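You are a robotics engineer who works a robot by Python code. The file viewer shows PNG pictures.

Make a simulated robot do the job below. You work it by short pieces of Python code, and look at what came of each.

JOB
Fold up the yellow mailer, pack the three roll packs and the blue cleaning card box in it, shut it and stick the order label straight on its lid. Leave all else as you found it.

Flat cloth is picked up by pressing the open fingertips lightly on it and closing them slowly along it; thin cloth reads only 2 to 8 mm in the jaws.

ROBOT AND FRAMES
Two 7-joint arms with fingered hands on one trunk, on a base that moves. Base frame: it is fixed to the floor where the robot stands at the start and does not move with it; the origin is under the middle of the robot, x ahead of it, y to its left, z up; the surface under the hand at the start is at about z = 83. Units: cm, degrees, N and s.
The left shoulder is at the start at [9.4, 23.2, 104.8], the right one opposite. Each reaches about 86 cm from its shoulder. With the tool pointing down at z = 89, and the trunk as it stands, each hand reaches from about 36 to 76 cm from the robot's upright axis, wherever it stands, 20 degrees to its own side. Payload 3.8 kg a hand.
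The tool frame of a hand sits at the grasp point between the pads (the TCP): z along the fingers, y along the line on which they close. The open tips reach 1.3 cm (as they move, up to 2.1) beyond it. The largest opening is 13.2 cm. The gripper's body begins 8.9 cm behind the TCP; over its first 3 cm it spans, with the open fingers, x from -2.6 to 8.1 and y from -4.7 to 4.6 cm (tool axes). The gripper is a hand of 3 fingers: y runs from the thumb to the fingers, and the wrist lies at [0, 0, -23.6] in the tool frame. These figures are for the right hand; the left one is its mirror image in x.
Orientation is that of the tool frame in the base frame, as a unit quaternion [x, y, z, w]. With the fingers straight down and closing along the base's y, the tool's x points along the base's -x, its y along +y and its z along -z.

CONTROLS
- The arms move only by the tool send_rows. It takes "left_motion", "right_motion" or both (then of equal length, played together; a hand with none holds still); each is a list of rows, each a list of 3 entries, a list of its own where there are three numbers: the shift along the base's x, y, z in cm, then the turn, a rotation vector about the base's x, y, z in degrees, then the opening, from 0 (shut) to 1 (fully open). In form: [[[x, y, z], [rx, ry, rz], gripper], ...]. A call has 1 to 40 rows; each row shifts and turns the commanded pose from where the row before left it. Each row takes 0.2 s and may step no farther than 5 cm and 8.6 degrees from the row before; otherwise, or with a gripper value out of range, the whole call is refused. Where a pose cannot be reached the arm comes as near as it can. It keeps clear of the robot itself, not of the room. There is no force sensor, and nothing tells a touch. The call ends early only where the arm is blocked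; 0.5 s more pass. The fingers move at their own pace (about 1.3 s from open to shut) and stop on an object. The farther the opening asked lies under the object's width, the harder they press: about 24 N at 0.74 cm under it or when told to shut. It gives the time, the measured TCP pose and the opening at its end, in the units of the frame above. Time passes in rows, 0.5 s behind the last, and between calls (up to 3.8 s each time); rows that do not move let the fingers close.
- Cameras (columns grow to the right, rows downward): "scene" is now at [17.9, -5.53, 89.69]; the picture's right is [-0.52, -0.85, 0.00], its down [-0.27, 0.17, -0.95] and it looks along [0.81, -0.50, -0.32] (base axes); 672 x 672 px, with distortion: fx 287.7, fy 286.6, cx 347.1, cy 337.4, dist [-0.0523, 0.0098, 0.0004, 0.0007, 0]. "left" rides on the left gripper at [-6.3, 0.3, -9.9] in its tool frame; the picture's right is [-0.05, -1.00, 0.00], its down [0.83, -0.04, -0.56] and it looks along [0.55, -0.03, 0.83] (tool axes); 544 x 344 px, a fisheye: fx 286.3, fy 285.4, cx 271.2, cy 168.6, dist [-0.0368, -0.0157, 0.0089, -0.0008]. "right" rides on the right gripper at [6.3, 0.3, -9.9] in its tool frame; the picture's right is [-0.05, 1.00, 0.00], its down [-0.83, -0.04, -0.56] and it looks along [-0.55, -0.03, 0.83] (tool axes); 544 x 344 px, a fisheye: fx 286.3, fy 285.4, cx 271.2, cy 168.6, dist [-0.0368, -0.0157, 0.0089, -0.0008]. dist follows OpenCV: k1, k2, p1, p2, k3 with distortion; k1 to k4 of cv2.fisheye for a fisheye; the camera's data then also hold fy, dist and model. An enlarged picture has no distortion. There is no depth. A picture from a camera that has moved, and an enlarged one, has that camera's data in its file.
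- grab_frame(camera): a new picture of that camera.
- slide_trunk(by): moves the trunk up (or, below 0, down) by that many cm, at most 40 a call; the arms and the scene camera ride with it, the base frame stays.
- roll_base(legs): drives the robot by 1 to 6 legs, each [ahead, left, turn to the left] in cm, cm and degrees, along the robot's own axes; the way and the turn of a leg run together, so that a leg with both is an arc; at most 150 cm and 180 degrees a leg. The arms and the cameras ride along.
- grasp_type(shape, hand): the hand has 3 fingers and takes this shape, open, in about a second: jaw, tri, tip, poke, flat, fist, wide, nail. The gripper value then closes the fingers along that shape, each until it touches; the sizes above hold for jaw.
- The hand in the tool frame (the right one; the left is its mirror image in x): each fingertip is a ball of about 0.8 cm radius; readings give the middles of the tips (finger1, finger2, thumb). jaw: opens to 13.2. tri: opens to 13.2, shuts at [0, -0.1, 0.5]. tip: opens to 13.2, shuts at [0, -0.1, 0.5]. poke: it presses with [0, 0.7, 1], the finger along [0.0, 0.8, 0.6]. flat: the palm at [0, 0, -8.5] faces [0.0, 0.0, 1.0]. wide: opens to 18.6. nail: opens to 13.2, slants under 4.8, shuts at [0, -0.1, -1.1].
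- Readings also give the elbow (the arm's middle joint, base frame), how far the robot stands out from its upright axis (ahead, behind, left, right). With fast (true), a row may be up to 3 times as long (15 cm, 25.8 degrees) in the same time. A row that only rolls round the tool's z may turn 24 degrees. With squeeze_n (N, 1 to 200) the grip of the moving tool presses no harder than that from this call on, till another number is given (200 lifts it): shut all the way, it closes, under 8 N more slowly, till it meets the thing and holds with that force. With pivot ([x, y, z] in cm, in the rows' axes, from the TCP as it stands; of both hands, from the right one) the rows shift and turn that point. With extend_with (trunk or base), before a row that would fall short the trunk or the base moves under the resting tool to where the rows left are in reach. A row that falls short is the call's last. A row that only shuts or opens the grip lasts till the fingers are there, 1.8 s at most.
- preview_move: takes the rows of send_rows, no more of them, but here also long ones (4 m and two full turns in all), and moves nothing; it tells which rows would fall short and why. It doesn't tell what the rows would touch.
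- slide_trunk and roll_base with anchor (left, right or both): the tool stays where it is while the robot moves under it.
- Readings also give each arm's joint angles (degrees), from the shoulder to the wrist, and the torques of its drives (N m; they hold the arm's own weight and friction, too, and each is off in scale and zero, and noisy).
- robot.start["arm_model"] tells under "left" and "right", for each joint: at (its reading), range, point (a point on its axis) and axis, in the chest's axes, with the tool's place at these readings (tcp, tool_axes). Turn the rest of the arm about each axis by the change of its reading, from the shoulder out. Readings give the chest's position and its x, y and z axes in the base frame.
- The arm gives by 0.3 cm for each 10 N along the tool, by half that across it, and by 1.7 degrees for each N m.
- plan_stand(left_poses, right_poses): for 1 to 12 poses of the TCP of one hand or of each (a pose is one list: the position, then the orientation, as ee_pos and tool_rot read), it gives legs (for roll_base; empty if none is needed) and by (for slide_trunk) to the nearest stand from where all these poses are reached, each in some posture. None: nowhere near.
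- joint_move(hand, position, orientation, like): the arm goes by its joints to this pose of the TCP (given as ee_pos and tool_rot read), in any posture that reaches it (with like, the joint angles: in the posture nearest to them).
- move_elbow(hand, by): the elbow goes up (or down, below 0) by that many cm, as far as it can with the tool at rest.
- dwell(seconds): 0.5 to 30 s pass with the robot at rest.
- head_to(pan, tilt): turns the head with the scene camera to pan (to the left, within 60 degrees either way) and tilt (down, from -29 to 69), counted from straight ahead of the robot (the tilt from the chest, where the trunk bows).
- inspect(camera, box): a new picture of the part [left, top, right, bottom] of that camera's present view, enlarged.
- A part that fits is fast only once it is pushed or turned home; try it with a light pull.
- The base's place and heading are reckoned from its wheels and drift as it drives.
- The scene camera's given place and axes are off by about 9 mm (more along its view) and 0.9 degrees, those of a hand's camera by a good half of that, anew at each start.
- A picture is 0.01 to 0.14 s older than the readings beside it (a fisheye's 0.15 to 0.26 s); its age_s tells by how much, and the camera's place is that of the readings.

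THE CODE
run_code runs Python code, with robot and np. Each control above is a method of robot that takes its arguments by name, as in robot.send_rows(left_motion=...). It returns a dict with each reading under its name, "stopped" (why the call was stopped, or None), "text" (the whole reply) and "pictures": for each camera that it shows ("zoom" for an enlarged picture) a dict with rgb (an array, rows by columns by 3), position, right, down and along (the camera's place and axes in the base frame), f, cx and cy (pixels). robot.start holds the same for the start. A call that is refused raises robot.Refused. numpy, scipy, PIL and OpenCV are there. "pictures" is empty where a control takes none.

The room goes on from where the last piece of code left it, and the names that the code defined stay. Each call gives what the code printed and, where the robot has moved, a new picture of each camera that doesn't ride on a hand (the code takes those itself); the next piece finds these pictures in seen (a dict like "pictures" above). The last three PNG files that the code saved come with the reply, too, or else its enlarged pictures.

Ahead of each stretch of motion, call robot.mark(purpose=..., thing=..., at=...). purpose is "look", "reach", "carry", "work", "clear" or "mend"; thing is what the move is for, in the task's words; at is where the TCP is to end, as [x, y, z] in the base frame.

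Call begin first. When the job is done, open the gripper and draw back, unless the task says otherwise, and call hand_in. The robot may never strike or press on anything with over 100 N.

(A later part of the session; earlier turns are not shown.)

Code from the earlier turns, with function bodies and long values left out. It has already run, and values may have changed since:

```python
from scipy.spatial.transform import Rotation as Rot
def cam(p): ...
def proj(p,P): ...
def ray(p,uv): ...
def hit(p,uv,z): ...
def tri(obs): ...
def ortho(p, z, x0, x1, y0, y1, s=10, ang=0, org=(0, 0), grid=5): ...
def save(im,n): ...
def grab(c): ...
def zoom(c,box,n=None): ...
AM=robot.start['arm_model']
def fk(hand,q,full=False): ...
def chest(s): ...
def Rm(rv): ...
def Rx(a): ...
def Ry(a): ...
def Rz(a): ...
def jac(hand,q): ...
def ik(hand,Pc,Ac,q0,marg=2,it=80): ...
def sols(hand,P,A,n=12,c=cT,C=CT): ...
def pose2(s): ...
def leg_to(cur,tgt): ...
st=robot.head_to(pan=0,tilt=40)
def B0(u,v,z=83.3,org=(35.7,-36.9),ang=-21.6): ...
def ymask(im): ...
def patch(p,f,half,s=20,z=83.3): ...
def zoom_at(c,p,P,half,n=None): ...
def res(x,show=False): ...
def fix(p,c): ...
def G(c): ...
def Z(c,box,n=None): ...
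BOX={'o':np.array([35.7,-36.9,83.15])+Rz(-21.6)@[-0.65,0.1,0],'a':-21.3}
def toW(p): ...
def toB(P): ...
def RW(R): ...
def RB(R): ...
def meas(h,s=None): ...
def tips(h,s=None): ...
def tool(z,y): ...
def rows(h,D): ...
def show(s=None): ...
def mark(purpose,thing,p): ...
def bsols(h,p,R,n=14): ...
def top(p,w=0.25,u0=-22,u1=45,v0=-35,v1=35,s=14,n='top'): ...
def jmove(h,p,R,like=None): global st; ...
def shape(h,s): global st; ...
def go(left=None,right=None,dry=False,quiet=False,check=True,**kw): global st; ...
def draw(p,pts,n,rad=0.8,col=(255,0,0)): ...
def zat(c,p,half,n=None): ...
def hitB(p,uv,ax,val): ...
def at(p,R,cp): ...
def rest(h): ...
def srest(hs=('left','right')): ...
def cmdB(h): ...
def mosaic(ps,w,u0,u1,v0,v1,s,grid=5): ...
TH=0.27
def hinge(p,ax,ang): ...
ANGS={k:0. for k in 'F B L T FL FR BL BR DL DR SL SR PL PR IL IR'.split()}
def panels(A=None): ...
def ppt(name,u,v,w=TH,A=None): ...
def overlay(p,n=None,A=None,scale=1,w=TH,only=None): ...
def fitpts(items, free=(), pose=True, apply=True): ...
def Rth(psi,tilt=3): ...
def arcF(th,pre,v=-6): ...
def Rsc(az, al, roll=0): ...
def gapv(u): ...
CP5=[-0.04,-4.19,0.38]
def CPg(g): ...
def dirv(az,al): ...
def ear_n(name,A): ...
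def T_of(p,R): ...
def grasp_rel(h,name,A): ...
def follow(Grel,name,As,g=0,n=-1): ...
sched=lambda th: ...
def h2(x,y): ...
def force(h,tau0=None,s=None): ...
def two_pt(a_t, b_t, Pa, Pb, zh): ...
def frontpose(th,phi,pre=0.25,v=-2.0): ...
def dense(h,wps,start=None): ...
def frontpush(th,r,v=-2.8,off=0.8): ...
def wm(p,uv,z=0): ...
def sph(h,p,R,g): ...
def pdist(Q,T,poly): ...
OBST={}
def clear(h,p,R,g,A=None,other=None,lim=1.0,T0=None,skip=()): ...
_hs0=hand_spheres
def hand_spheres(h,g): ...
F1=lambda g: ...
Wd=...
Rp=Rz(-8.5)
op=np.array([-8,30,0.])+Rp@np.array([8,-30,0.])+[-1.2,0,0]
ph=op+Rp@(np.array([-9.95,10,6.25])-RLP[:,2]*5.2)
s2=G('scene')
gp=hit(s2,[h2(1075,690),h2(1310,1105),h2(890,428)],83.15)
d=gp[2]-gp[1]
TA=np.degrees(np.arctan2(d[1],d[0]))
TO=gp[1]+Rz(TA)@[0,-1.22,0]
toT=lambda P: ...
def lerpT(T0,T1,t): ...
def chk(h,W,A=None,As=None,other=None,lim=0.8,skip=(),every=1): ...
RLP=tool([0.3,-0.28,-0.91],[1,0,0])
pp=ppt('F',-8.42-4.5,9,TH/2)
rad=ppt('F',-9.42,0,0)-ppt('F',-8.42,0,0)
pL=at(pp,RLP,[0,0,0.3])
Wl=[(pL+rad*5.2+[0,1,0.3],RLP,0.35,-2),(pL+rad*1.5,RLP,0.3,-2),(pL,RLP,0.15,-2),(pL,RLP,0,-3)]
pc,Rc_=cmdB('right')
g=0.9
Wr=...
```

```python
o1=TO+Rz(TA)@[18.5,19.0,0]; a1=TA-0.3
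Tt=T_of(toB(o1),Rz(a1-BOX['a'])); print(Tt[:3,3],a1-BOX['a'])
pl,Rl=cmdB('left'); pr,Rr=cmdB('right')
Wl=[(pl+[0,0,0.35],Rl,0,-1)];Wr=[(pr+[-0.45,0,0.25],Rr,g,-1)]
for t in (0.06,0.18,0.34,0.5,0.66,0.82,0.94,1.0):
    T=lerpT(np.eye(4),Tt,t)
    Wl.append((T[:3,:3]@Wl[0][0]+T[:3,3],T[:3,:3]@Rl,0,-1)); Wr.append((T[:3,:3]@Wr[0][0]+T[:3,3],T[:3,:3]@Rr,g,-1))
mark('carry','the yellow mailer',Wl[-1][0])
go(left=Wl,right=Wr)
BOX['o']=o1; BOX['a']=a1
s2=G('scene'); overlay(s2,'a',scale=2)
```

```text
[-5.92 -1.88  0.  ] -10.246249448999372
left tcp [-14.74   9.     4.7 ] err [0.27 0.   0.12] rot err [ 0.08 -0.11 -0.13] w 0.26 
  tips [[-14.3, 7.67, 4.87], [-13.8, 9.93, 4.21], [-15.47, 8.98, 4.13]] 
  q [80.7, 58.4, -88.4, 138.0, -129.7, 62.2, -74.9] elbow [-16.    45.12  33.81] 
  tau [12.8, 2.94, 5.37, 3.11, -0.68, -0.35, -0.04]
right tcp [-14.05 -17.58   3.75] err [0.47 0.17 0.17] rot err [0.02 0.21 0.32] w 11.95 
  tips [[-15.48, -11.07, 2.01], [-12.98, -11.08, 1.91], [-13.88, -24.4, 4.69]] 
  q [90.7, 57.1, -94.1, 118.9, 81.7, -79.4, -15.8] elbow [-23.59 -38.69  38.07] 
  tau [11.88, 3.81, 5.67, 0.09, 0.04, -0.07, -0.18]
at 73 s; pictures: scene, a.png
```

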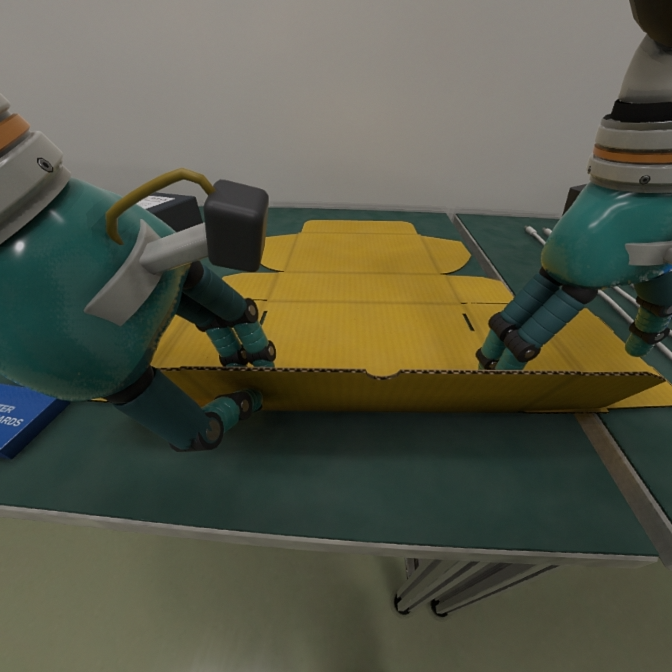

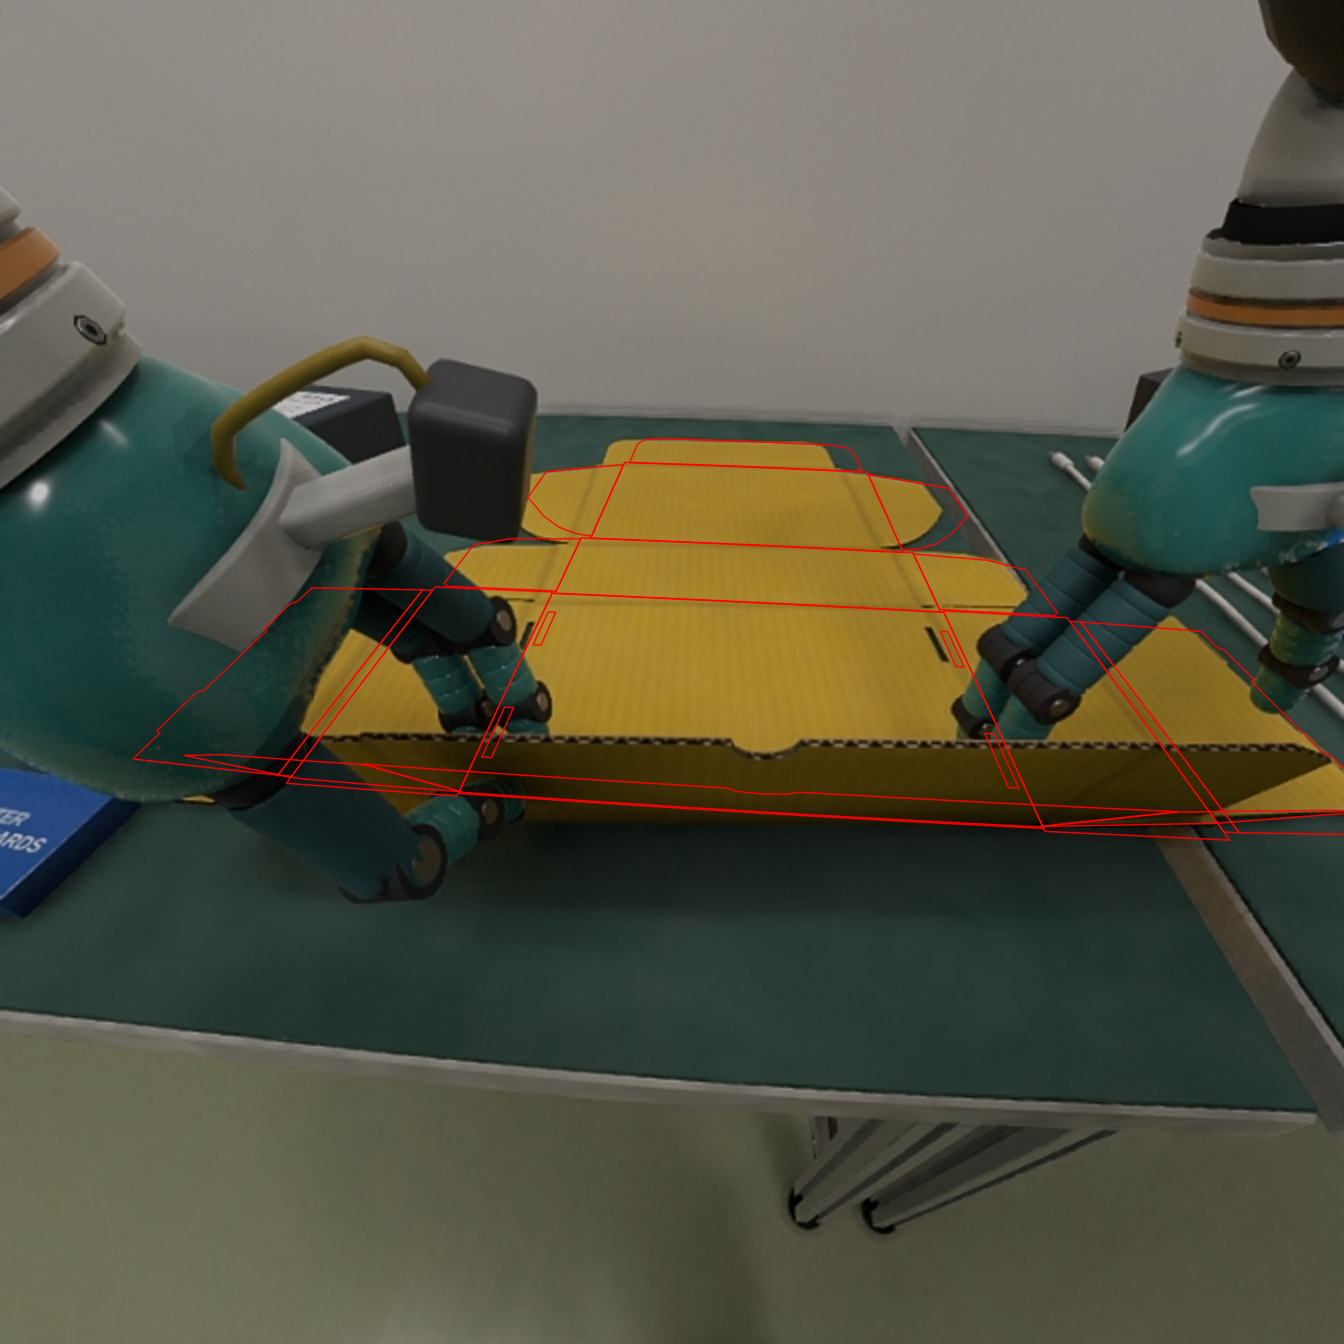

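```python
ANGS.update(F=72)
fitpts([(s2,h2(942,509),'DR',23.8,-19.2),(s2,h2(925,484),'DR',29.9,-19.2),(s2,h2(926,627),'base',6.2,-12.2),(s2,h2(533,622),'base',6.2,12.2),(s2,h2(1170,618),'IR',7.85,-29.85),(s2,h2(446,555),'BL',14.75,20.8),
 (s2,h2(731,747),'F',-16.5,1.1,0),(s2,h2(1331,760),'FR',-14.75,-20.8,0)],free=['F'])
print('box in table frame',toT(BOX['o']),BOX['a']-TA, 'dust corner',toT(toW([23.8,-19.2,0])),'right near',toT(toW([-7.85,-29.85,0])),'left near',toT(toW([-7.85,29.85,0])))
print(toB(tips('left')),toB(tips('right')))
overlay(s2,'a',scale=2); overlay(G('right'),'b',scale=2)
```

```text
d pose [-0.45  0.57  3.38] {'F': np.float64(72.1)} res [0.2  0.33 0.15 0.19 0.18 0.07 0.03 0.06]
box in table frame [18.05 19.57  0.  ] 3.077033119855983 dust corner [42.84  1.68  0.  ] right near [ 11.81 -10.66   0.  ] left near [ 8.61 48.96  0.  ]
[[ -9.04   7.89   4.87]
 [ -8.81  10.19   4.21]
 [-10.36   9.04   4.13]] [[ -7.97 -10.86   2.01]
 [ -5.49 -10.57   1.91]
 [ -4.78 -23.91   4.69]]
at 73 s; pictures: a.png, b.png
```

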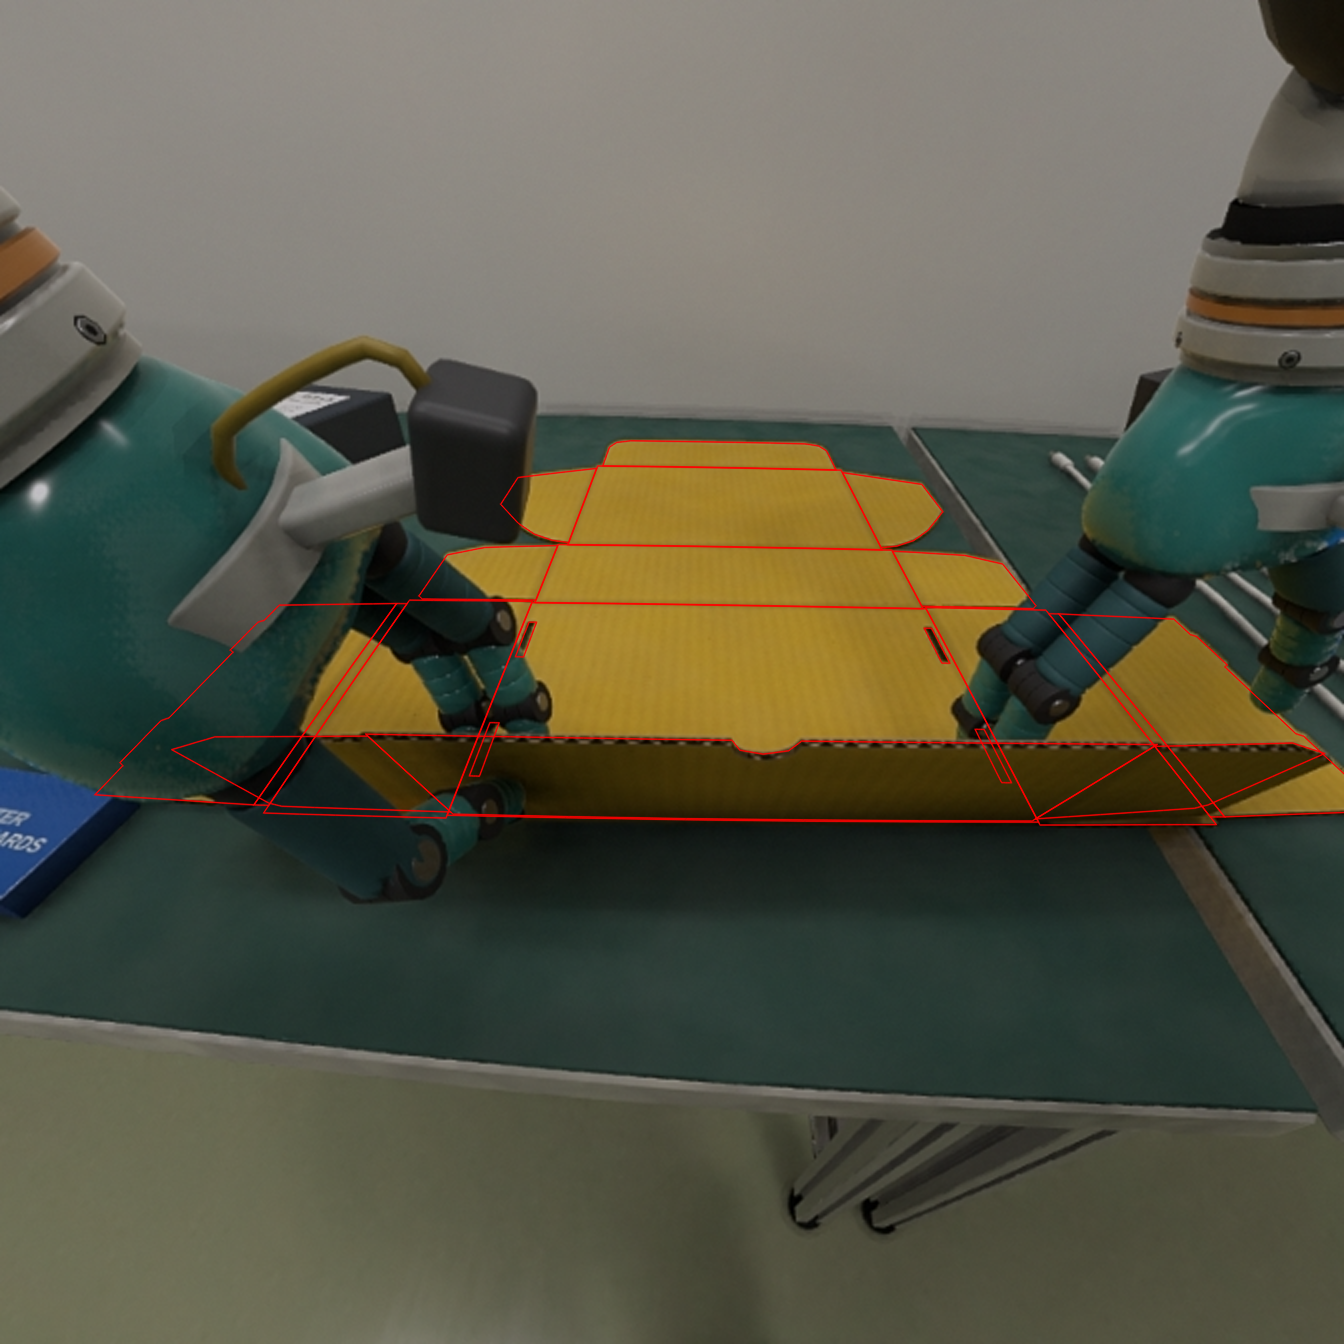

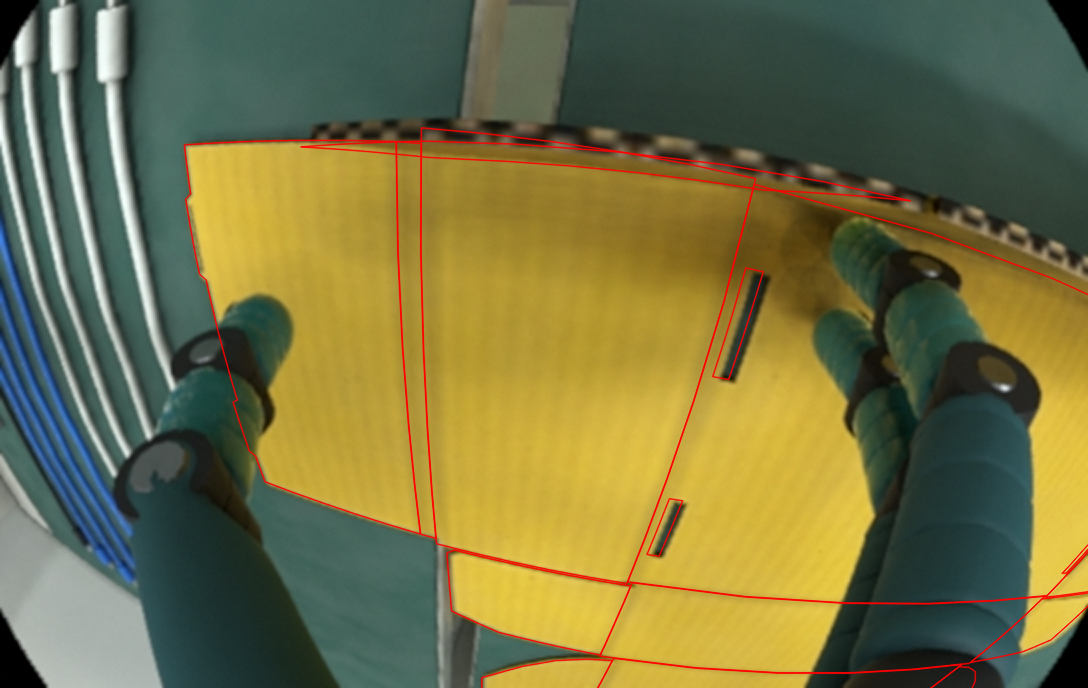

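```python
o1=TO+Rz(TA)@[18.3,19.15,0]; a1=TA-1.3
Tt=T_of(toB(o1),Rz(a1-BOX['a']))
pl,Rl=cmdB('left'); pr,Rr=cmdB('right'); Wl=[];Wr=[]
for t in (0.3,0.7,1.0):
    T=lerpT(np.eye(4),Tt,t)
    Wl.append((T[:3,:3]@pl+T[:3,3],T[:3,:3]@Rl,0,-1)); Wr.append((T[:3,:3]@pr+T[:3,3],T[:3,:3]@Rr,g,-1))
go(left=Wl,right=Wr,quiet=True)
BOX['o']=o1; BOX['a']=a1
s2=G('scene'); overlay(s2,'a',scale=2)
```

```text
at 75 s; pictures: scene, a.png
```

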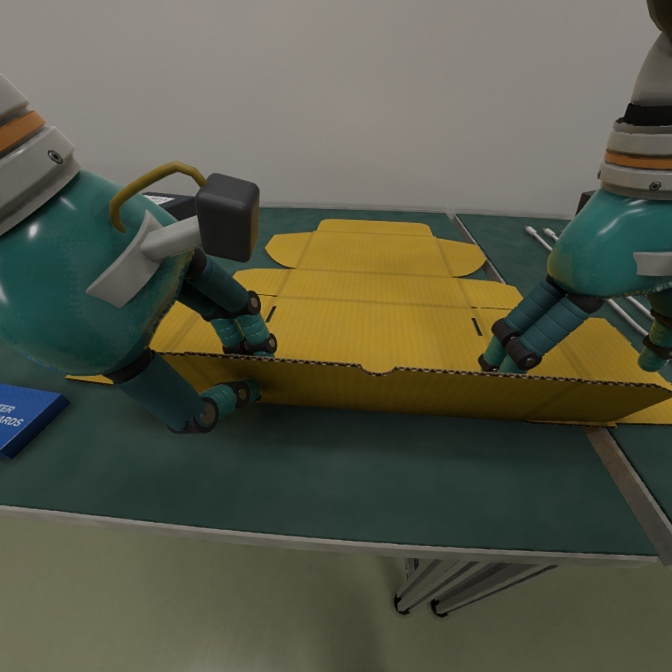

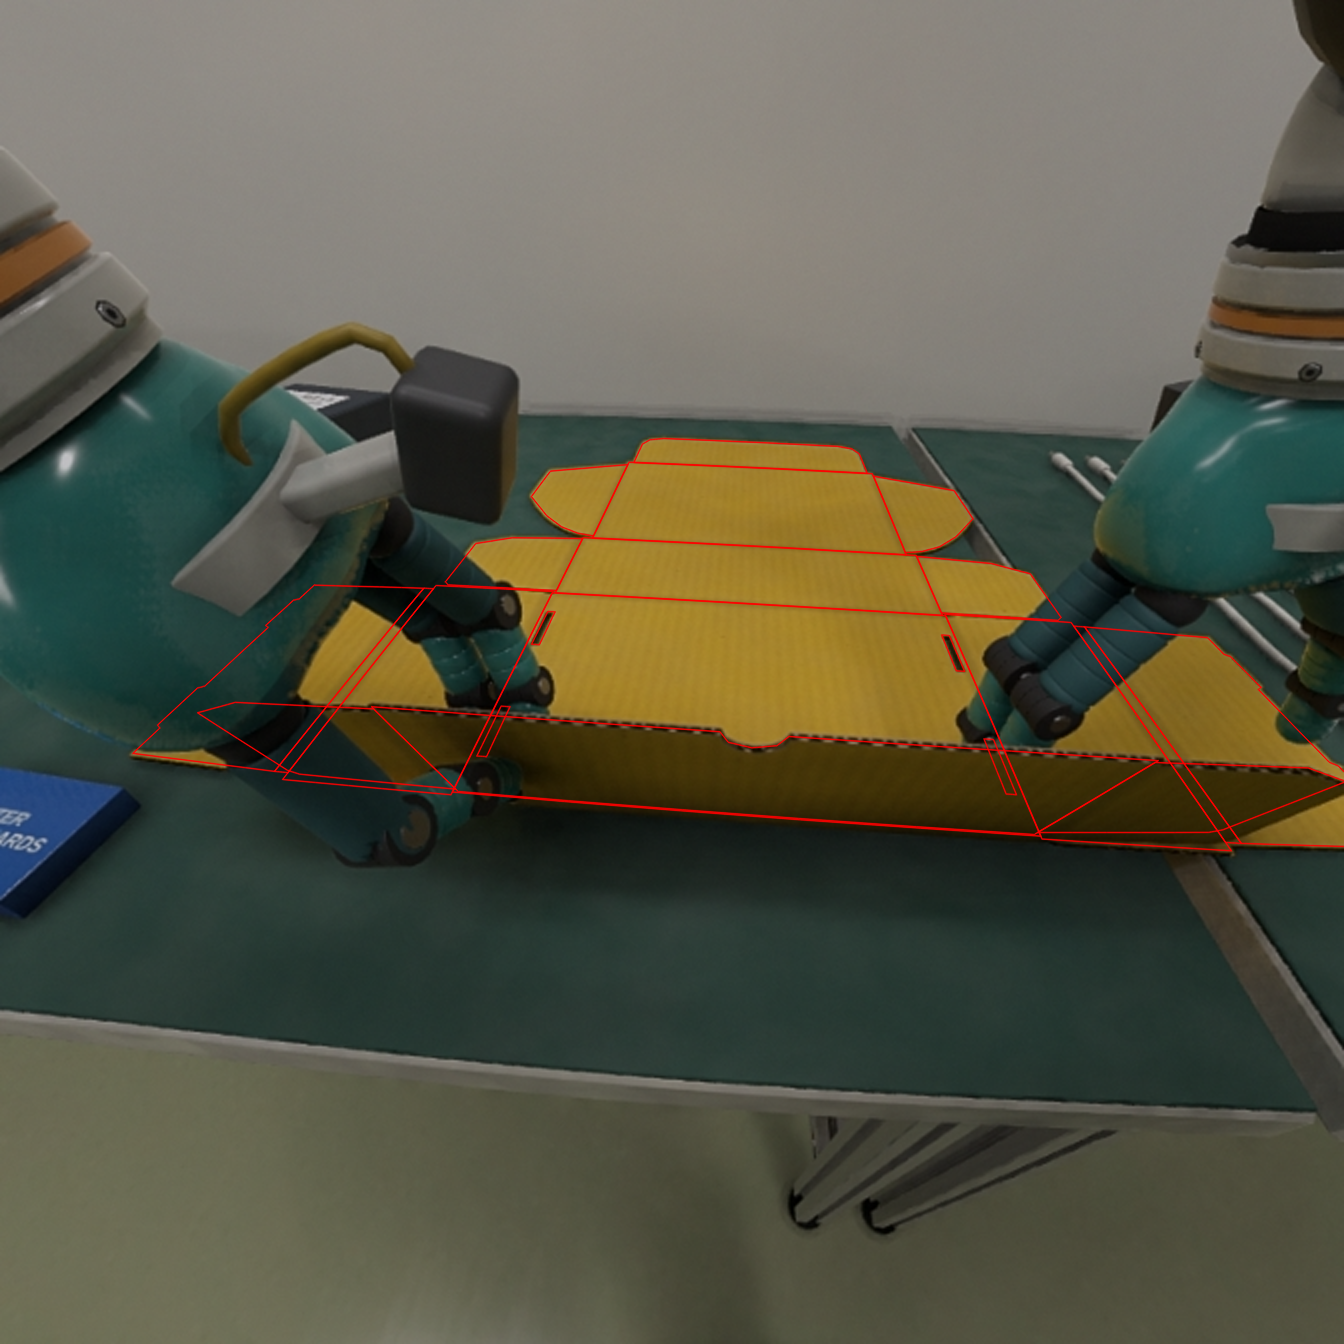

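```python
def gapv(u): 
    a_=toB(TO+Rz(TA)@[0,0,0]); b_=toB(TO+Rz(TA)@[50,0,0]); return float(a_[1]+(b_[1]-a_[1])*(u-a_[0])/(b_[0]-a_[0]))
print(gapv(-8),gapv(20))
OBST['blue']=(TO+Rz(TA)@[5.7,51.6,0.9],TA-6,np.array([2.9,4.7,0.9]))
ANGS.update(F=73)
RH=tool(dirv(-84,54),[1,0,0])
FLOW=[1.17,0.1,0.45]   # lower finger of the shut left hand
pH=at([-1.8,1.5,TH+0.85],RH,FLOW); print('holder',pH,clear('left',pH,RH,0,lim=1.5))
def backA(th): return {'B':th,'L':float(np.interp(th,[0,10,35,110],[0,0,7,10])),'DR':float(np.interp(th,[0,10,35],[0,4,9]))}
def backpose(th,g=0.42,cu=21,cv=-14.5):
    A=backA(th); T=panels(A)['DR'][0]; TL=panels(A)['L'][0]
    gam=np.radians(np.interp(th,[8,25,45,80,110],[-33,-22,-6,15,22])); bet=np.radians(np.interp(th,[8,25,45,80,110],[42,34,24,14,10]))
    rad,lat,n=TL[:3,0],TL[:3,1],TL[:3,2]
    z=(lat*np.cos(gam)-rad*np.sin(gam))*np.cos(bet)-n*np.sin(bet)
    R=tool(z,n); c=(T@[cu,cv,-0.85,1])[:3]
    return at(c,R,CPg(g)),R,g
for th in (10,18,25,35,45,60,80,95,108):
    p,R,g_=backpose(th); c,C=chest(st); sh=toB(c+C@np.array(AM['right']['point'][1]))
    print(th,p,R[:,2],'reach',round(np.linalg.norm(p-23.6*R[:,2]-sh),1),clear('right',p,R,g_,backA(th),other=(pH,RH,0),lim=1.0))
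print(clear('left',pH,RH,0,backA(108),lim=3))
```

```text
-19.33647569715857 -18.701066808796554
holder [-1.94  1.17  2.32] {'table': ('f2tip', 0.3), 'base': ('f2tip', 0.03)}
10 [ 21.52 -12.77   4.7 ] [ 0.5   0.64 -0.58] reach 52.3 {'table': ('thtip', 0.67), 'DR': ('thd', -0.76)}
18 [ 20.29 -12.88   6.76] [ 0.54  0.71 -0.45] reach 50.8 {'DR': ('thd', -0.56)}
25 [ 18.97 -13.01   8.32] [ 0.54  0.77 -0.34] reach 50.0 {'DR': ('thd', -0.38)}
35 [ 16.76 -13.24  10.1 ] [ 0.48  0.85 -0.22] reach 50.0 {'DR': ('thd', -0.1)}
45 [ 14.63 -13.5   11.29] [ 0.38  0.91 -0.17] reach 50.5 {'DR': ('thtip', 0.0)}
60 [ 11.35 -13.76  12.39] [ 0.29  0.94 -0.17] reach 49.2 {'DR': ('thtip', 0.0)}
80 [  6.85 -14.14  12.53] [ 0.24  0.94 -0.26] reach 45.6 {'DR': ('thtip', -0.0)}
95 [  3.64 -14.27  11.66] [ 0.28  0.93 -0.25] reach 42.3 {'DR': ('thtip', -0.0)}
108 [  1.13 -14.38  10.26] [ 0.33  0.92 -0.24] reach 39.9 {'DR': ('thtip', -0.0)}
{'table': ('f2tip', 0.3), 'base': ('f2tip', 0.03), 'F': ('thm', 1.92), 'L': ('cam', 1.91), 'DL': ('wrist', 0.45)}
at 75 s; pictures: none, as the robot has not moved
```

```python
pl,Rl=cmdB('left'); pr,Rr=cmdB('right')
Rm_=lerpT(T_of(pl,Rl),T_of(pH,RH),0.35)[:3,:3]; Rm2=lerpT(T_of(pl,Rl),T_of(pH,RH),0.75)[:3,:3]
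Wl=[(pl+[0,0,-0.2],Rl,0.2,-2),(pl+[-1.6,0.6,6.0],Rl,0.3,-2),(pl+[1.5,-1,7.2],Rm_,0.25,-2),([-3.5,3.5,9],Rm2,0.05,-2),(pH+[0,0,1.0],RH,0,-3),(pH+[0,0,-0.55],RH,0,-3)]
RS=Rsc(60,35)
Wr=[(pr+[1.5,0,2.5],Rr,0.85,-2),(at([10,-20.5,5],lerpT(T_of(pr,Rr),T_of(pr,RS),0.65)[:3,:3],CP5),lerpT(T_of(pr,Rr),T_of(pr,RS),0.65)[:3,:3],0.55,-6),(at([19.7,gapv(19.7)-0.2,2.0],RS,CP5),RS,0.5,-5)]
chk('left',Wl,lim=0.5);chk('right',Wr,lim=0.5)
mark('reach','the lid and back wall of the yellow mailer',Wr[-1][0])
go(left=Wl,right=Wr)
b=zat('right',toB(tips('right')[2]),100); draw(dict(b,rgb=overlay(b)),tips('right'),'z2')
a=zat('scene',toB(tips('right')[2]),56); draw(dict(a,rgb=overlay(a)),tips('right'),'z1')
```

```text
left 0 [-9.9  9.1  4.5] {'F': ('f2tip', 0.34)}
left 12 [-1.9  1.2  2.3] {'table': ('f2tip', 0.27), 'base': ('f2tip', -0.0)}
left 13 [-1.9  1.2  1.8] {'table': ('f2tip', -0.25), 'base': ('f2tip', -0.52)}
left tcp [-1.53  1.22  2.22] err [0.41 0.05 0.45] rot err [-0.5  -0.35  0.13] w 0.0 
  tips [[-1.31, 0.19, 2.92], [-1.44, 1.72, 1.08], [-1.8, 1.03, 2.07]] 
  q [62.5, 51.0, -74.1, 100.8, -69.4, 29.9, -147.1] elbow [-20.56  43.2   24.39] 
  tau [10.81, 4.71, 2.37, 2.26, -0.63, 0.7, -0.04]
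right tcp [ 21.51 -15.98   4.79] err [0.24 0.13 0.08] rot err [-0.27 -0.13  0.44] w 6.56 
  tips [[22.26, -12.18, 6.74], [24.3, -13.5, 6.63], [19.96, -18.83, 2.01]] 
  q [74.2, 54.9, -72.6, 68.3, 107.3, -47.1, -36.9] elbow [-11.11 -41.31  31.18] 
  tau [15.36, 6.58, 6.25, -0.11, 0.22, 0.37, -0.15]
at 78 s; pictures: scene, z2.png, z1.png
```

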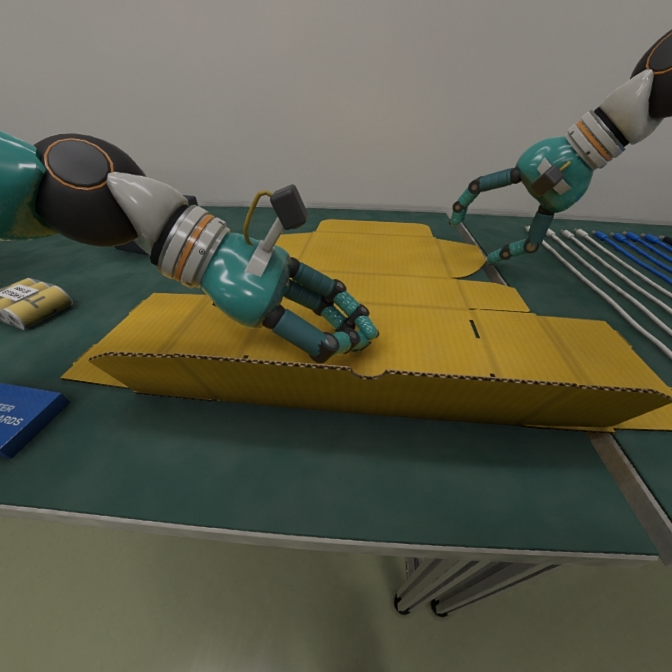

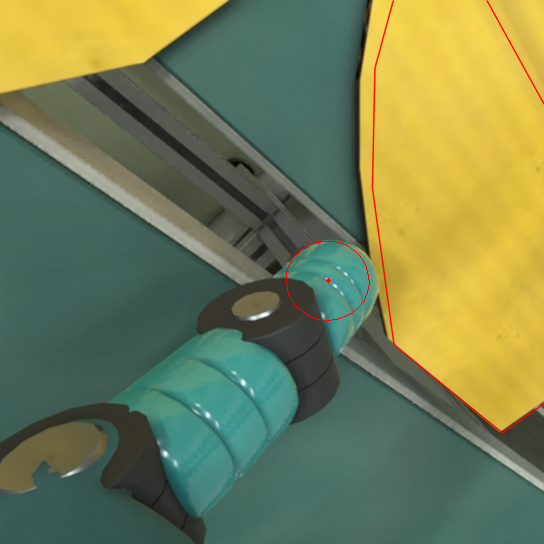

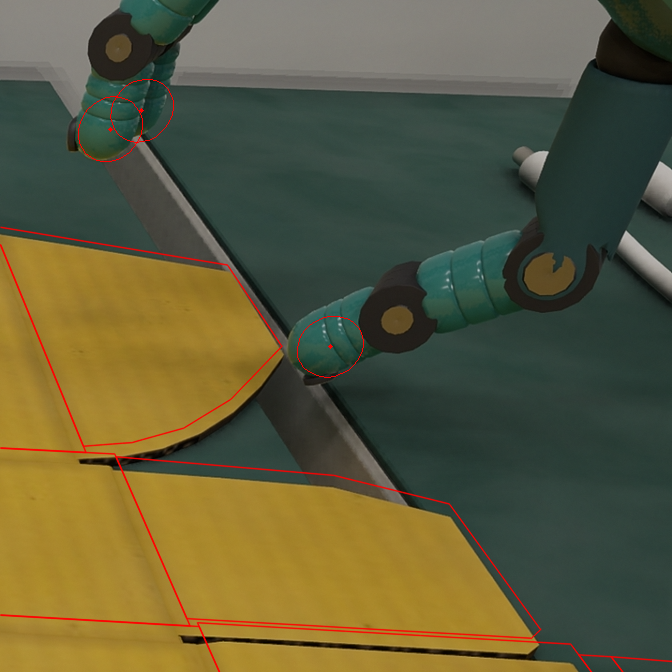

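```python
s_=G('scene')
fitpts([(a,(283,356),'DR',23.8,-19.2),(a,(450,517),'BR',14.75,-20.8),(a,(333,488),'BR',15.95,-18.3),(b,(388,340),'DR',23.8,-19.2),(s_,(61,377),'IL',-7.85,29.85),(s_,(151,294),'IL',7.85,29.85),(s_,(606,320),'IR',7.85,-29.85),(s_,(89,360),'FL',-14.75,20.8,0),(s_,(352,371),'F',-16.5,1.1,0)],free=['F'])
print('gap centre by table frame',gapv(20))
print('left mat',hitB(b,[[155,60],[365,240]],2,0),'right mat',hitB(b,[[0,122],[235,283],[544,492]],2,0),'flap edge',hitB(b,[[360,160],[366,240],[388,340]],2,0.27))
print('scene left mat',hitB(a,[[262,405],[305,478]],2,0),'right mat',hitB(a,[[335,385],[425,505]],2,0))
X_,e=tri([(a,(321,343)),(b,(338,280))]); print('ball',toB(X_),e,toB(tips('right')[2]), 'cmd',cmdB('right')[0]+cmdB('right')[1]@CP5)
```

```text
d pose [-0.5   0.27 -0.3 ] {'F': np.float64(73.2)} res [0.05 0.04 0.05 0.31 0.1  0.36 0.16 0.02 0.1 ]
gap centre by table frame -18.884020204611975
left mat [[ 16.23 -18.19   0.  ]
 [ 21.7  -17.88   0.  ]] right mat [[ 15.48 -20.62   0.  ]
 [ 20.22 -20.52   0.  ]
 [ 35.51 -20.11   0.  ]] flap edge [[ 20.03 -16.7    0.27]
 [ 21.56 -17.87   0.27]
 [ 24.16 -19.35   0.27]]
scene left mat [[ 20.97 -17.94   0.  ]
 [ 16.81 -17.93   0.  ]] right mat [[ 22.51 -20.42   0.  ]
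 [ 15.71 -20.62   0.  ]]
ball [ 20.75 -18.85   1.99] [0.02, 0.02] [ 20.56 -19.     2.01] cmd [ 20.3  -19.08   2.  ]
at 78 s; pictures: none, as the robot has not moved
```

```python
R1=Rsc(60,42);R2=Rsc(60,52)
mark('work','the lid and back wall of the yellow mailer',at([22.7,-18.6,1.6],R2,CP5))
go(right=[(at([20.3,-19.4,0.5],RS,CP5),RS,0.5,-2),(at([20.7,-19.42,-0.25],RS,CP5),RS,0.5,-2),(at([22.6,-19.33,-0.25],RS,CP5),RS,0.5,-4),(None,None,0.5,-1),
          (at([22.6,-19.2,0.5],R1,CP5),R1,0.5,-2),(at([22.7,-18.6,1.6],R2,CP5),R2,0.5,-3)])
b=zat('right',toB(tips('right')[2]),100); draw(dict(b,rgb=overlay(b)),tips('right'),'z2')
a=zat('scene',toB(tips('right')[2])+[0,3,0],56); draw(dict(a,rgb=overlay(a)),tips('right'),'z1')
```

```text
left tcp [-0.83  0.93  2.15] err [0.61 0.04 0.38] rot err [-0.41 -0.41  0.16] w 0.0 
  tips [[-0.61, -0.11, 2.85], [-0.74, 1.43, 1.01], [-1.1, 0.74, 2.0]] 
  q [62.4, 51.1, -74.1, 100.7, -69.4, 30.0, -147.1] elbow [-20.21  43.24  24.85] 
  tau [11.24, 3.55, 3.1, 2.66, -0.33, 0.59, -0.01]
right tcp [ 24.16 -16.62   5.09] err [ 0.35 -0.01 -0.05] rot err [-0.15 -0.53  0.14] w 6.62 
  tips [[24.54, -13.47, 8.04], [26.59, -14.75, 7.91], [23.03, -18.66, 1.51]] 
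  q [62.6, 53.7, -59.2, 63.8, 120.7, -39.6, -58.3] elbow [-12.5  -42.85  26.39] 
  tau [15.48, 6.42, 6.79, 2.07, 0.92, 0.6, -0.11]
at 82 s; pictures: scene, z2.png, z1.png
```

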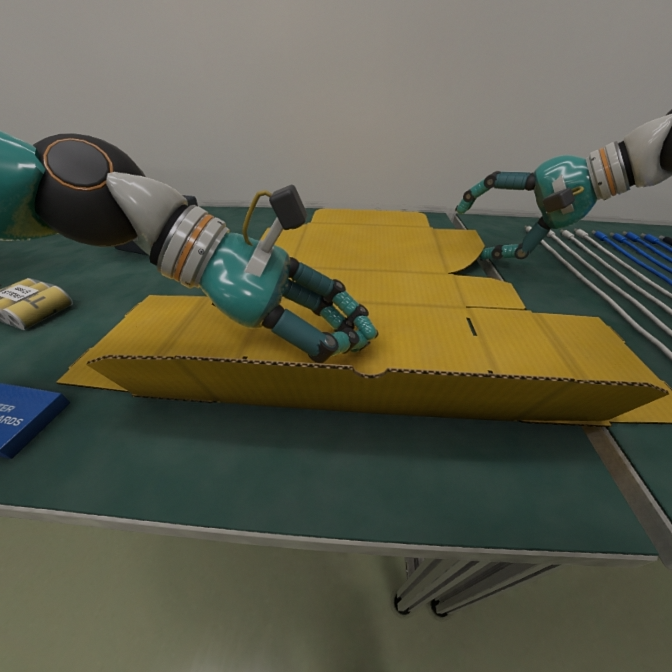

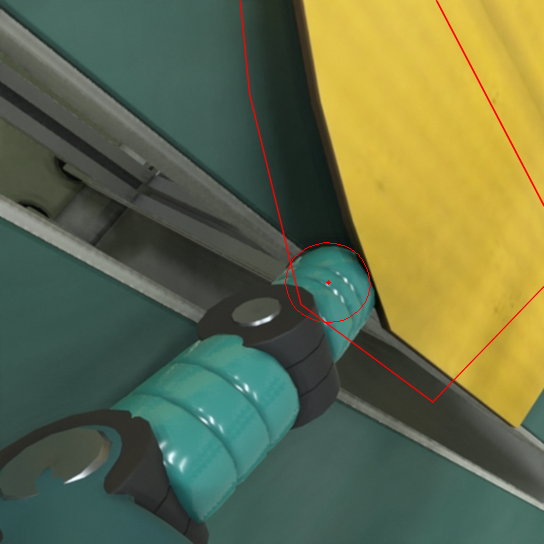

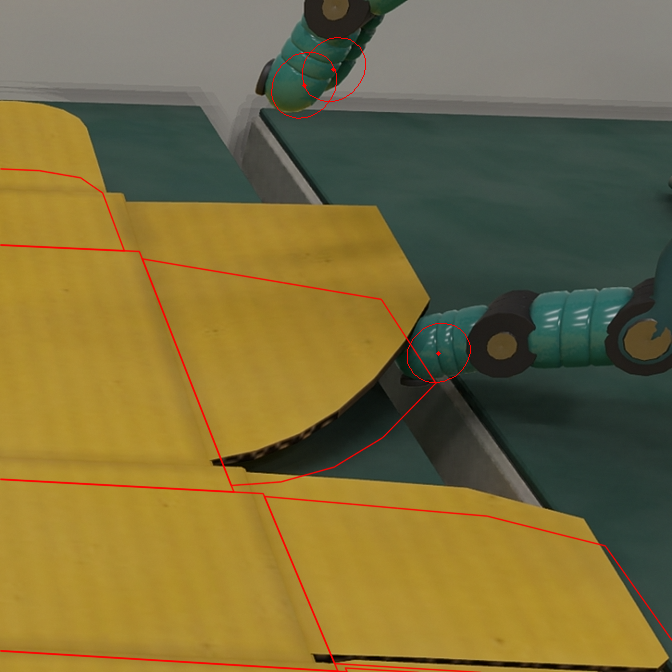

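```python
s_=G('scene'); ANGS.update(B=3,L=2,DR=8)
fitpts([(a,(429,299),'DR',23.8,-19.2),(a,(377,207),'DR',29.9,-19.2),(a,(123,194),'L',33.05,-12.05),(a,(584,518),'BR',14.75,-20.8),(a,(466,488),'BR',15.95,-18.3),(b,(389,328),'DR',23.8,-19.2),(b,(515,427),'DR',29.9,-19.2),(s_,(57,381),'IL',-7.85,29.85),(s_,(148,296),'IL',7.85,29.85),(s_,(600,317),'IR',7.85,-29.85),(s_,(87,364),'FL',-14.75,20.8,0),(s_,(354,371),'F',-16.5,1.1,0)],free=['F','B','L','DR'])
th_=toB(tips('right')[2]); print(th_, np.linalg.inv(panels()['DR'][0])@np.r_[th_,1])
Wa=[]
for th,cu,cv in((8,22.3,-17.0),(12,21.7,-15.8),(18,21.2,-14.9),(25,21,-14.5)):
    p,R,g_=backpose(th,0.45,cu,cv); Wa.append((p,R,g_,-2 if th<13 else -1)); print(p+R@CPg(g_))
ths=[32,39,46,53,60,67,74,81,88,95,101,106,110]
Wa+=[(*backpose(t),-1) for t in ths]
go(right=Wa,dry=True)
```

```text
d pose [0.15 0.11 1.17] {'F': np.float64(72.6), 'B': np.float64(3.8), 'L': np.float64(0.5), 'DR': np.float64(9.2)} res [0.12 0.06 0.06 0.06 0.09 0.25 0.3  0.07 0.27 0.11 0.02 0.07]
[ 22.5  -19.23   1.51] [ 22.56 -19.2   -0.62   1.  ]
[ 22.26 -17.05   1.37]
[ 21.55 -15.86   2.27]
[ 20.76 -14.98   3.6 ]
[ 20.   -14.6    5.15]
26 rows; right hand would fall short: row 25, 26 (row 25: joint 7 at its end (1 is at the shoulder); short by 1.0 cm and 5.0 degrees; another posture of the arm reaches the last pose; with extend_with the robot looks for a place from which the rows are in reach)
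right fingertips at the last pose, as now bent (base frame): [[24.3, -48.7, 89.7], [23.7, -47.5, 91.7], [29.5, -52.2, 95.4]]
at 82 s; pictures: scene
```

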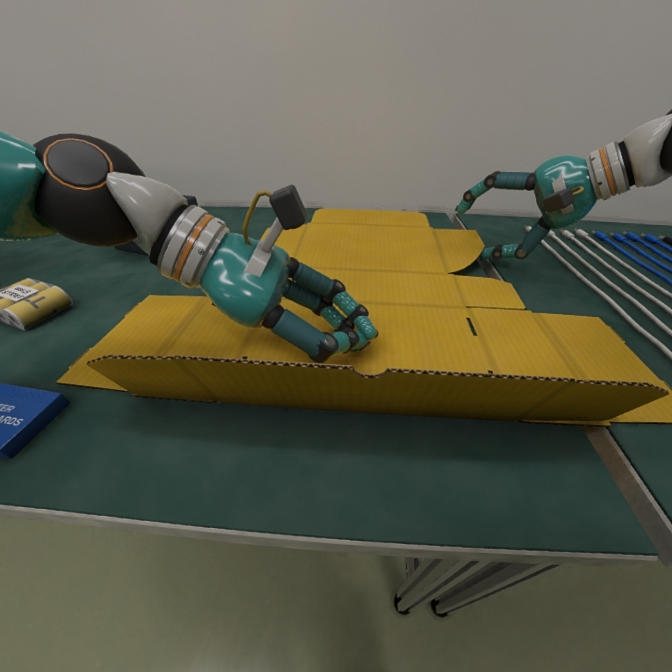

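```python
def backpose2(th,g=0.42,cu=21,cv=-14.5):
    p,R,g=backpose(th,g,cu,cv); c=p+R@CPg(g)
    R=R@Rz(float(np.interp(th,[40,110],[0,30])))
    return at(c,R,CPg(g)),R,g
for th in (60,85,110):
    p,R,g_=backpose2(th); print(th,R[:,1],clear('right',p,R,g_,backA(th),other=(*cmdB('left'),0),lim=1.0))
Wa=[(at([22.2,-18.2,1.15],R2,CP5),R2,0.5,-2)]
for th,cu,cv in((8,22.2,-16.8),(12,21.7,-15.6),(18,21.2,-14.8),(25,21,-14.5)):
    p,R,g_=backpose(th,0.45,cu,cv); Wa.append((p,R,g_,-1))
Wa+=[(*backpose2(t),-1) for t in (32,39,46,53,60,67,74,81,88,95,101,106,110)]
print(len(dense('right',Wa)))
mark('work','the back wall of the yellow mailer',Wa[-1][0])
go(right=Wa[:8])
ANGS.update(backA(46)); s2=G('scene'); overlay(s2,'a',scale=2)
```

```text
60 [-0.81  0.34  0.47] {'DR': ('thtip', 0.0)}
85 [-0.93  0.3   0.19] {'DR': ('thtip', -0.0)}
110 [-0.94  0.33 -0.07] {'DR': ('thtip', 0.0)}
23
left tcp [-0.98  0.83  2.18] err [0.59 0.02 0.41] rot err [-0.34 -0.26  0.21] w 0.0 
  tips [[-0.78, -0.21, 2.88], [-1.01, 1.3, 1.01], [-1.25, 0.65, 2.03]] 
  q [62.4, 51.0, -74.1, 100.7, -69.3, 30.0, -147.1] elbow [-19.48  43.54  24.85] 
  tau [11.31, 3.72, 2.97, 2.37, -0.49, 0.5, -0.02]
right tcp [ 14.79 -13.42  11.61] err [0.27 0.11 0.09] rot err [-0.15 -0.48  0.01] w 6.12 
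  tips [[11.85, -11.4, 12.74], [13.16, -11.63, 14.65], [17.88, -14.79, 8.98]] 
  q [34.3, 46.7, -22.0, 82.7, 124.9, -45.9, -127.9] elbow [-22.4  -44.79  15.55] 
  tau [12.65, 6.85, 5.22, 5.28, 1.24, -0.35, -0.2]
at 85 s; pictures: scene, a.png
```

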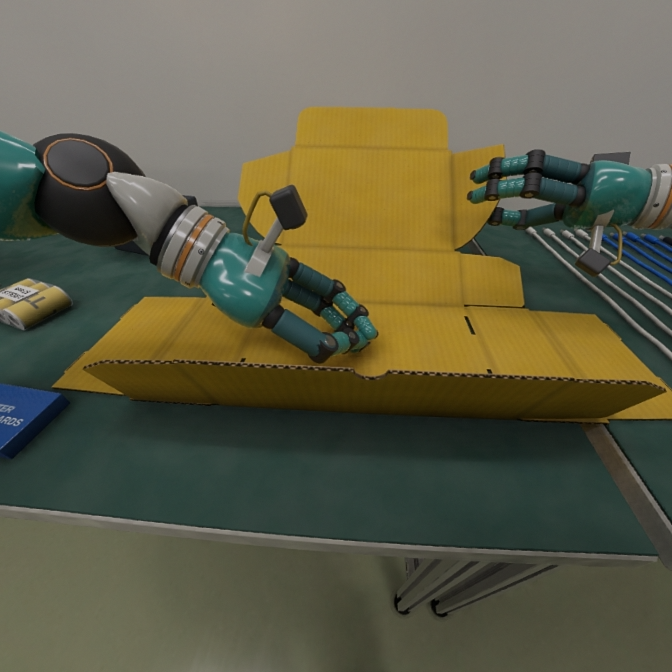

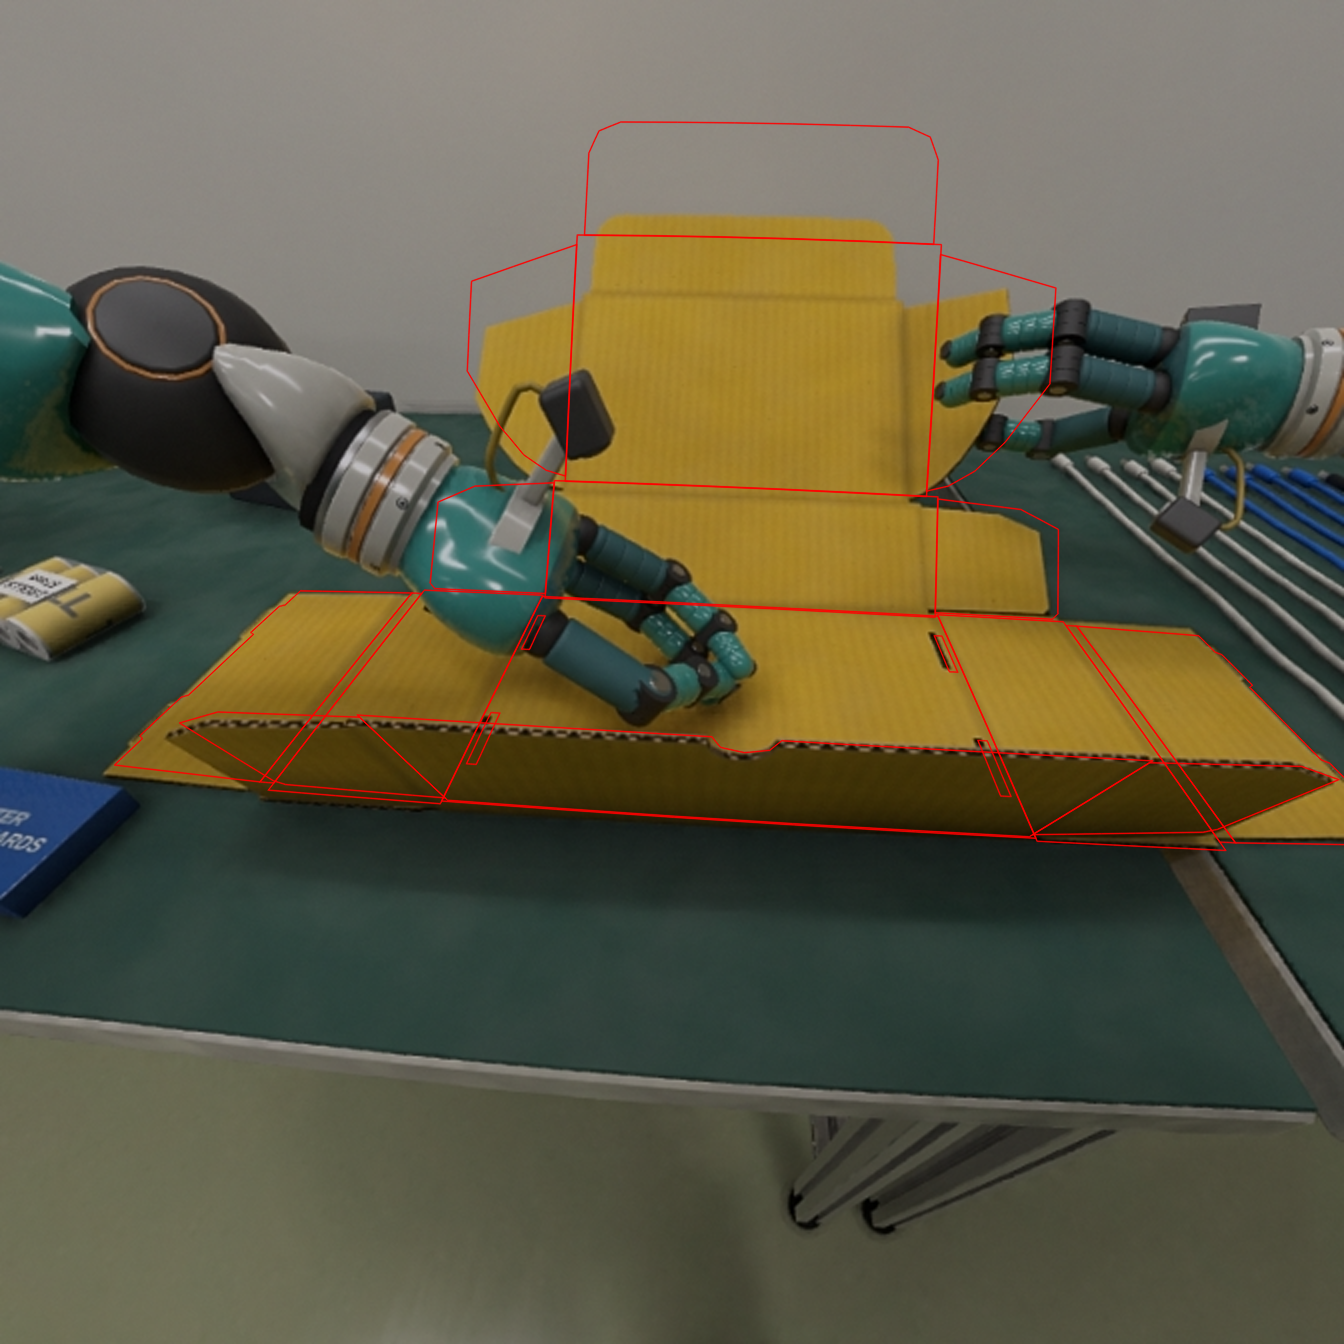

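```python
fitpts([(s2,h2(105,772),'IL',-7.85,29.85),(s2,h2(289,595),'IL',7.85,29.85),(s2,h2(1195,631),'IR',7.85,-29.85),(s2,h2(931,633),'base',6.2,-12.2),(s2,h2(167,738),'FL',-14.75,20.8,0),
 (s2,h2(1038,531),'BR',14.75,-20.8),(s2,h2(904,298),'L',33.05,-12.05),(s2,h2(583,294),'L',33.05,12.05),(s2,h2(487,326),'DL',29.9,19.2),(s2,h2(1006,288),'DR',29.9,-19.2)],free=['F','B','L','DR'])
th_=toB(tips('right')[2]); print(th_, np.linalg.inv(panels()['DR'][0])@np.r_[th_,1],np.linalg.inv(panels()['L'][0])@np.r_[th_,1])
def simq(h,W):
    q=np.array(st[h+'_joint angles']); c,C=chest(st); out=[]
    for P,R,g in dense(h,W):
        q,e=ik(h,C.T@(P-c),C.T@R,q,marg=1); out.append((q,toB(c+C@fk(h,q,True)[2][3][0]),e))
    return out
for q,el,e in simq('right',Wa[8:])[::3]: print(np.round(q),el,round(e,2))
```

```text
d pose [-0.02  0.14  1.12] {'F': np.float64(72.3), 'B': np.float64(35.0), 'L': np.float64(5.3), 'DR': np.float64(43.3)} res [0.1  0.11 0.33 0.14 0.03 0.15 0.18 0.13 0.08 0.1 ]
[ 17.6  -15.27   8.98] [ 21.18 -15.47  -0.93   1.  ] [ 21.18 -15.27   1.7    1.  ]
[  34.   47.  -21.   83.  126.  -50. -133.] [-23.35 -44.39  15.86] 0.0
[  30.   51.  -19.   92.  123.  -54. -142.] [-25.3  -46.62  16.73] 0.0
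[  21.   54.  -15.  105.  118.  -48. -149.] [-29.81 -48.8   16.35] 0.0
[  12.   53.  -13.  113.  114.  -43. -157.] [-33.95 -49.35  15.14] 0.0
at 85 s; pictures: none, as the robot has not moved
```

```python
def backA(th): return {'B':th,'L':float(np.interp(th,[35,110],[5.5,9])),'DR':float(np.interp(th,[35,55],[43,30]))}
def backpose3(th):
    A=backA(th); c=ppt('DR',21.1,float(np.interp(th,[35,55],[-15.47,-15.6])),-0.9,A)
    R=backpose2(float(np.interp(th,[35,80,110],[46,82,110])))[1]
    return at(c,R,CPg(0.42)),R,0.42
Wa=[(*backpose3(t),-1) for t in (40,47,54,61,68,75,82,89,95,101,106,110)]
for t,w in list(zip((40,47,54,61,68,75,82,89,95,101,106,110),Wa))[1::3]: print(t,clear('right',w[0],w[1],0.42,backA(t),other=(*cmdB('left'),0)),clear('left',*cmdB('left'),0,backA(t),skip=('table','base')))
go(right=Wa)
ANGS.update(backA(110)); s2=G('scene'); overlay(s2,'a',scale=2)
```

```text
47 {'DR': ('thtip', 0.05)} {}
68 {'DR': ('thtip', 0.05)} {}
89 {'DR': ('thtip', 0.05)} {}
106 {'DR': ('thtip', 0.05)} {'DL': ('wrist', 0.57)}
left tcp [-1.24  0.71  2.17] err [0.3  0.01 0.4 ] rot err [-0.32 -0.21  0.29] w 0.0 
  tips [[-1.06, -0.33, 2.87], [-1.27, 1.18, 1.0], [-1.52, 0.53, 2.02]] 
  q [62.4, 50.9, -74.1, 100.7, -69.3, 30.1, -147.1] elbow [-18.64  43.72  24.61] 
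  tau [11.56, 5.04, 3.43, 2.19, -0.62, 0.18, -0.06]
right tcp [ -0.57 -14.63  11.43] err [0.37 0.18 0.22] rot err [-0.12 -0.44  0.3 ] w 5.55 
  tips [[-3.74, -13.29, 9.95], [-3.86, -12.7, 12.2], [3.0, -15.45, 11.62]] 
  q [10.1, 54.5, -11.9, 113.9, 115.4, -42.7, -158.1] elbow [-34.59 -49.88  15.21] 
  tau [5.49, 7.79, 4.34, 4.18, 0.73, -0.19, -0.19]
at 88 s; pictures: scene, a.png
```

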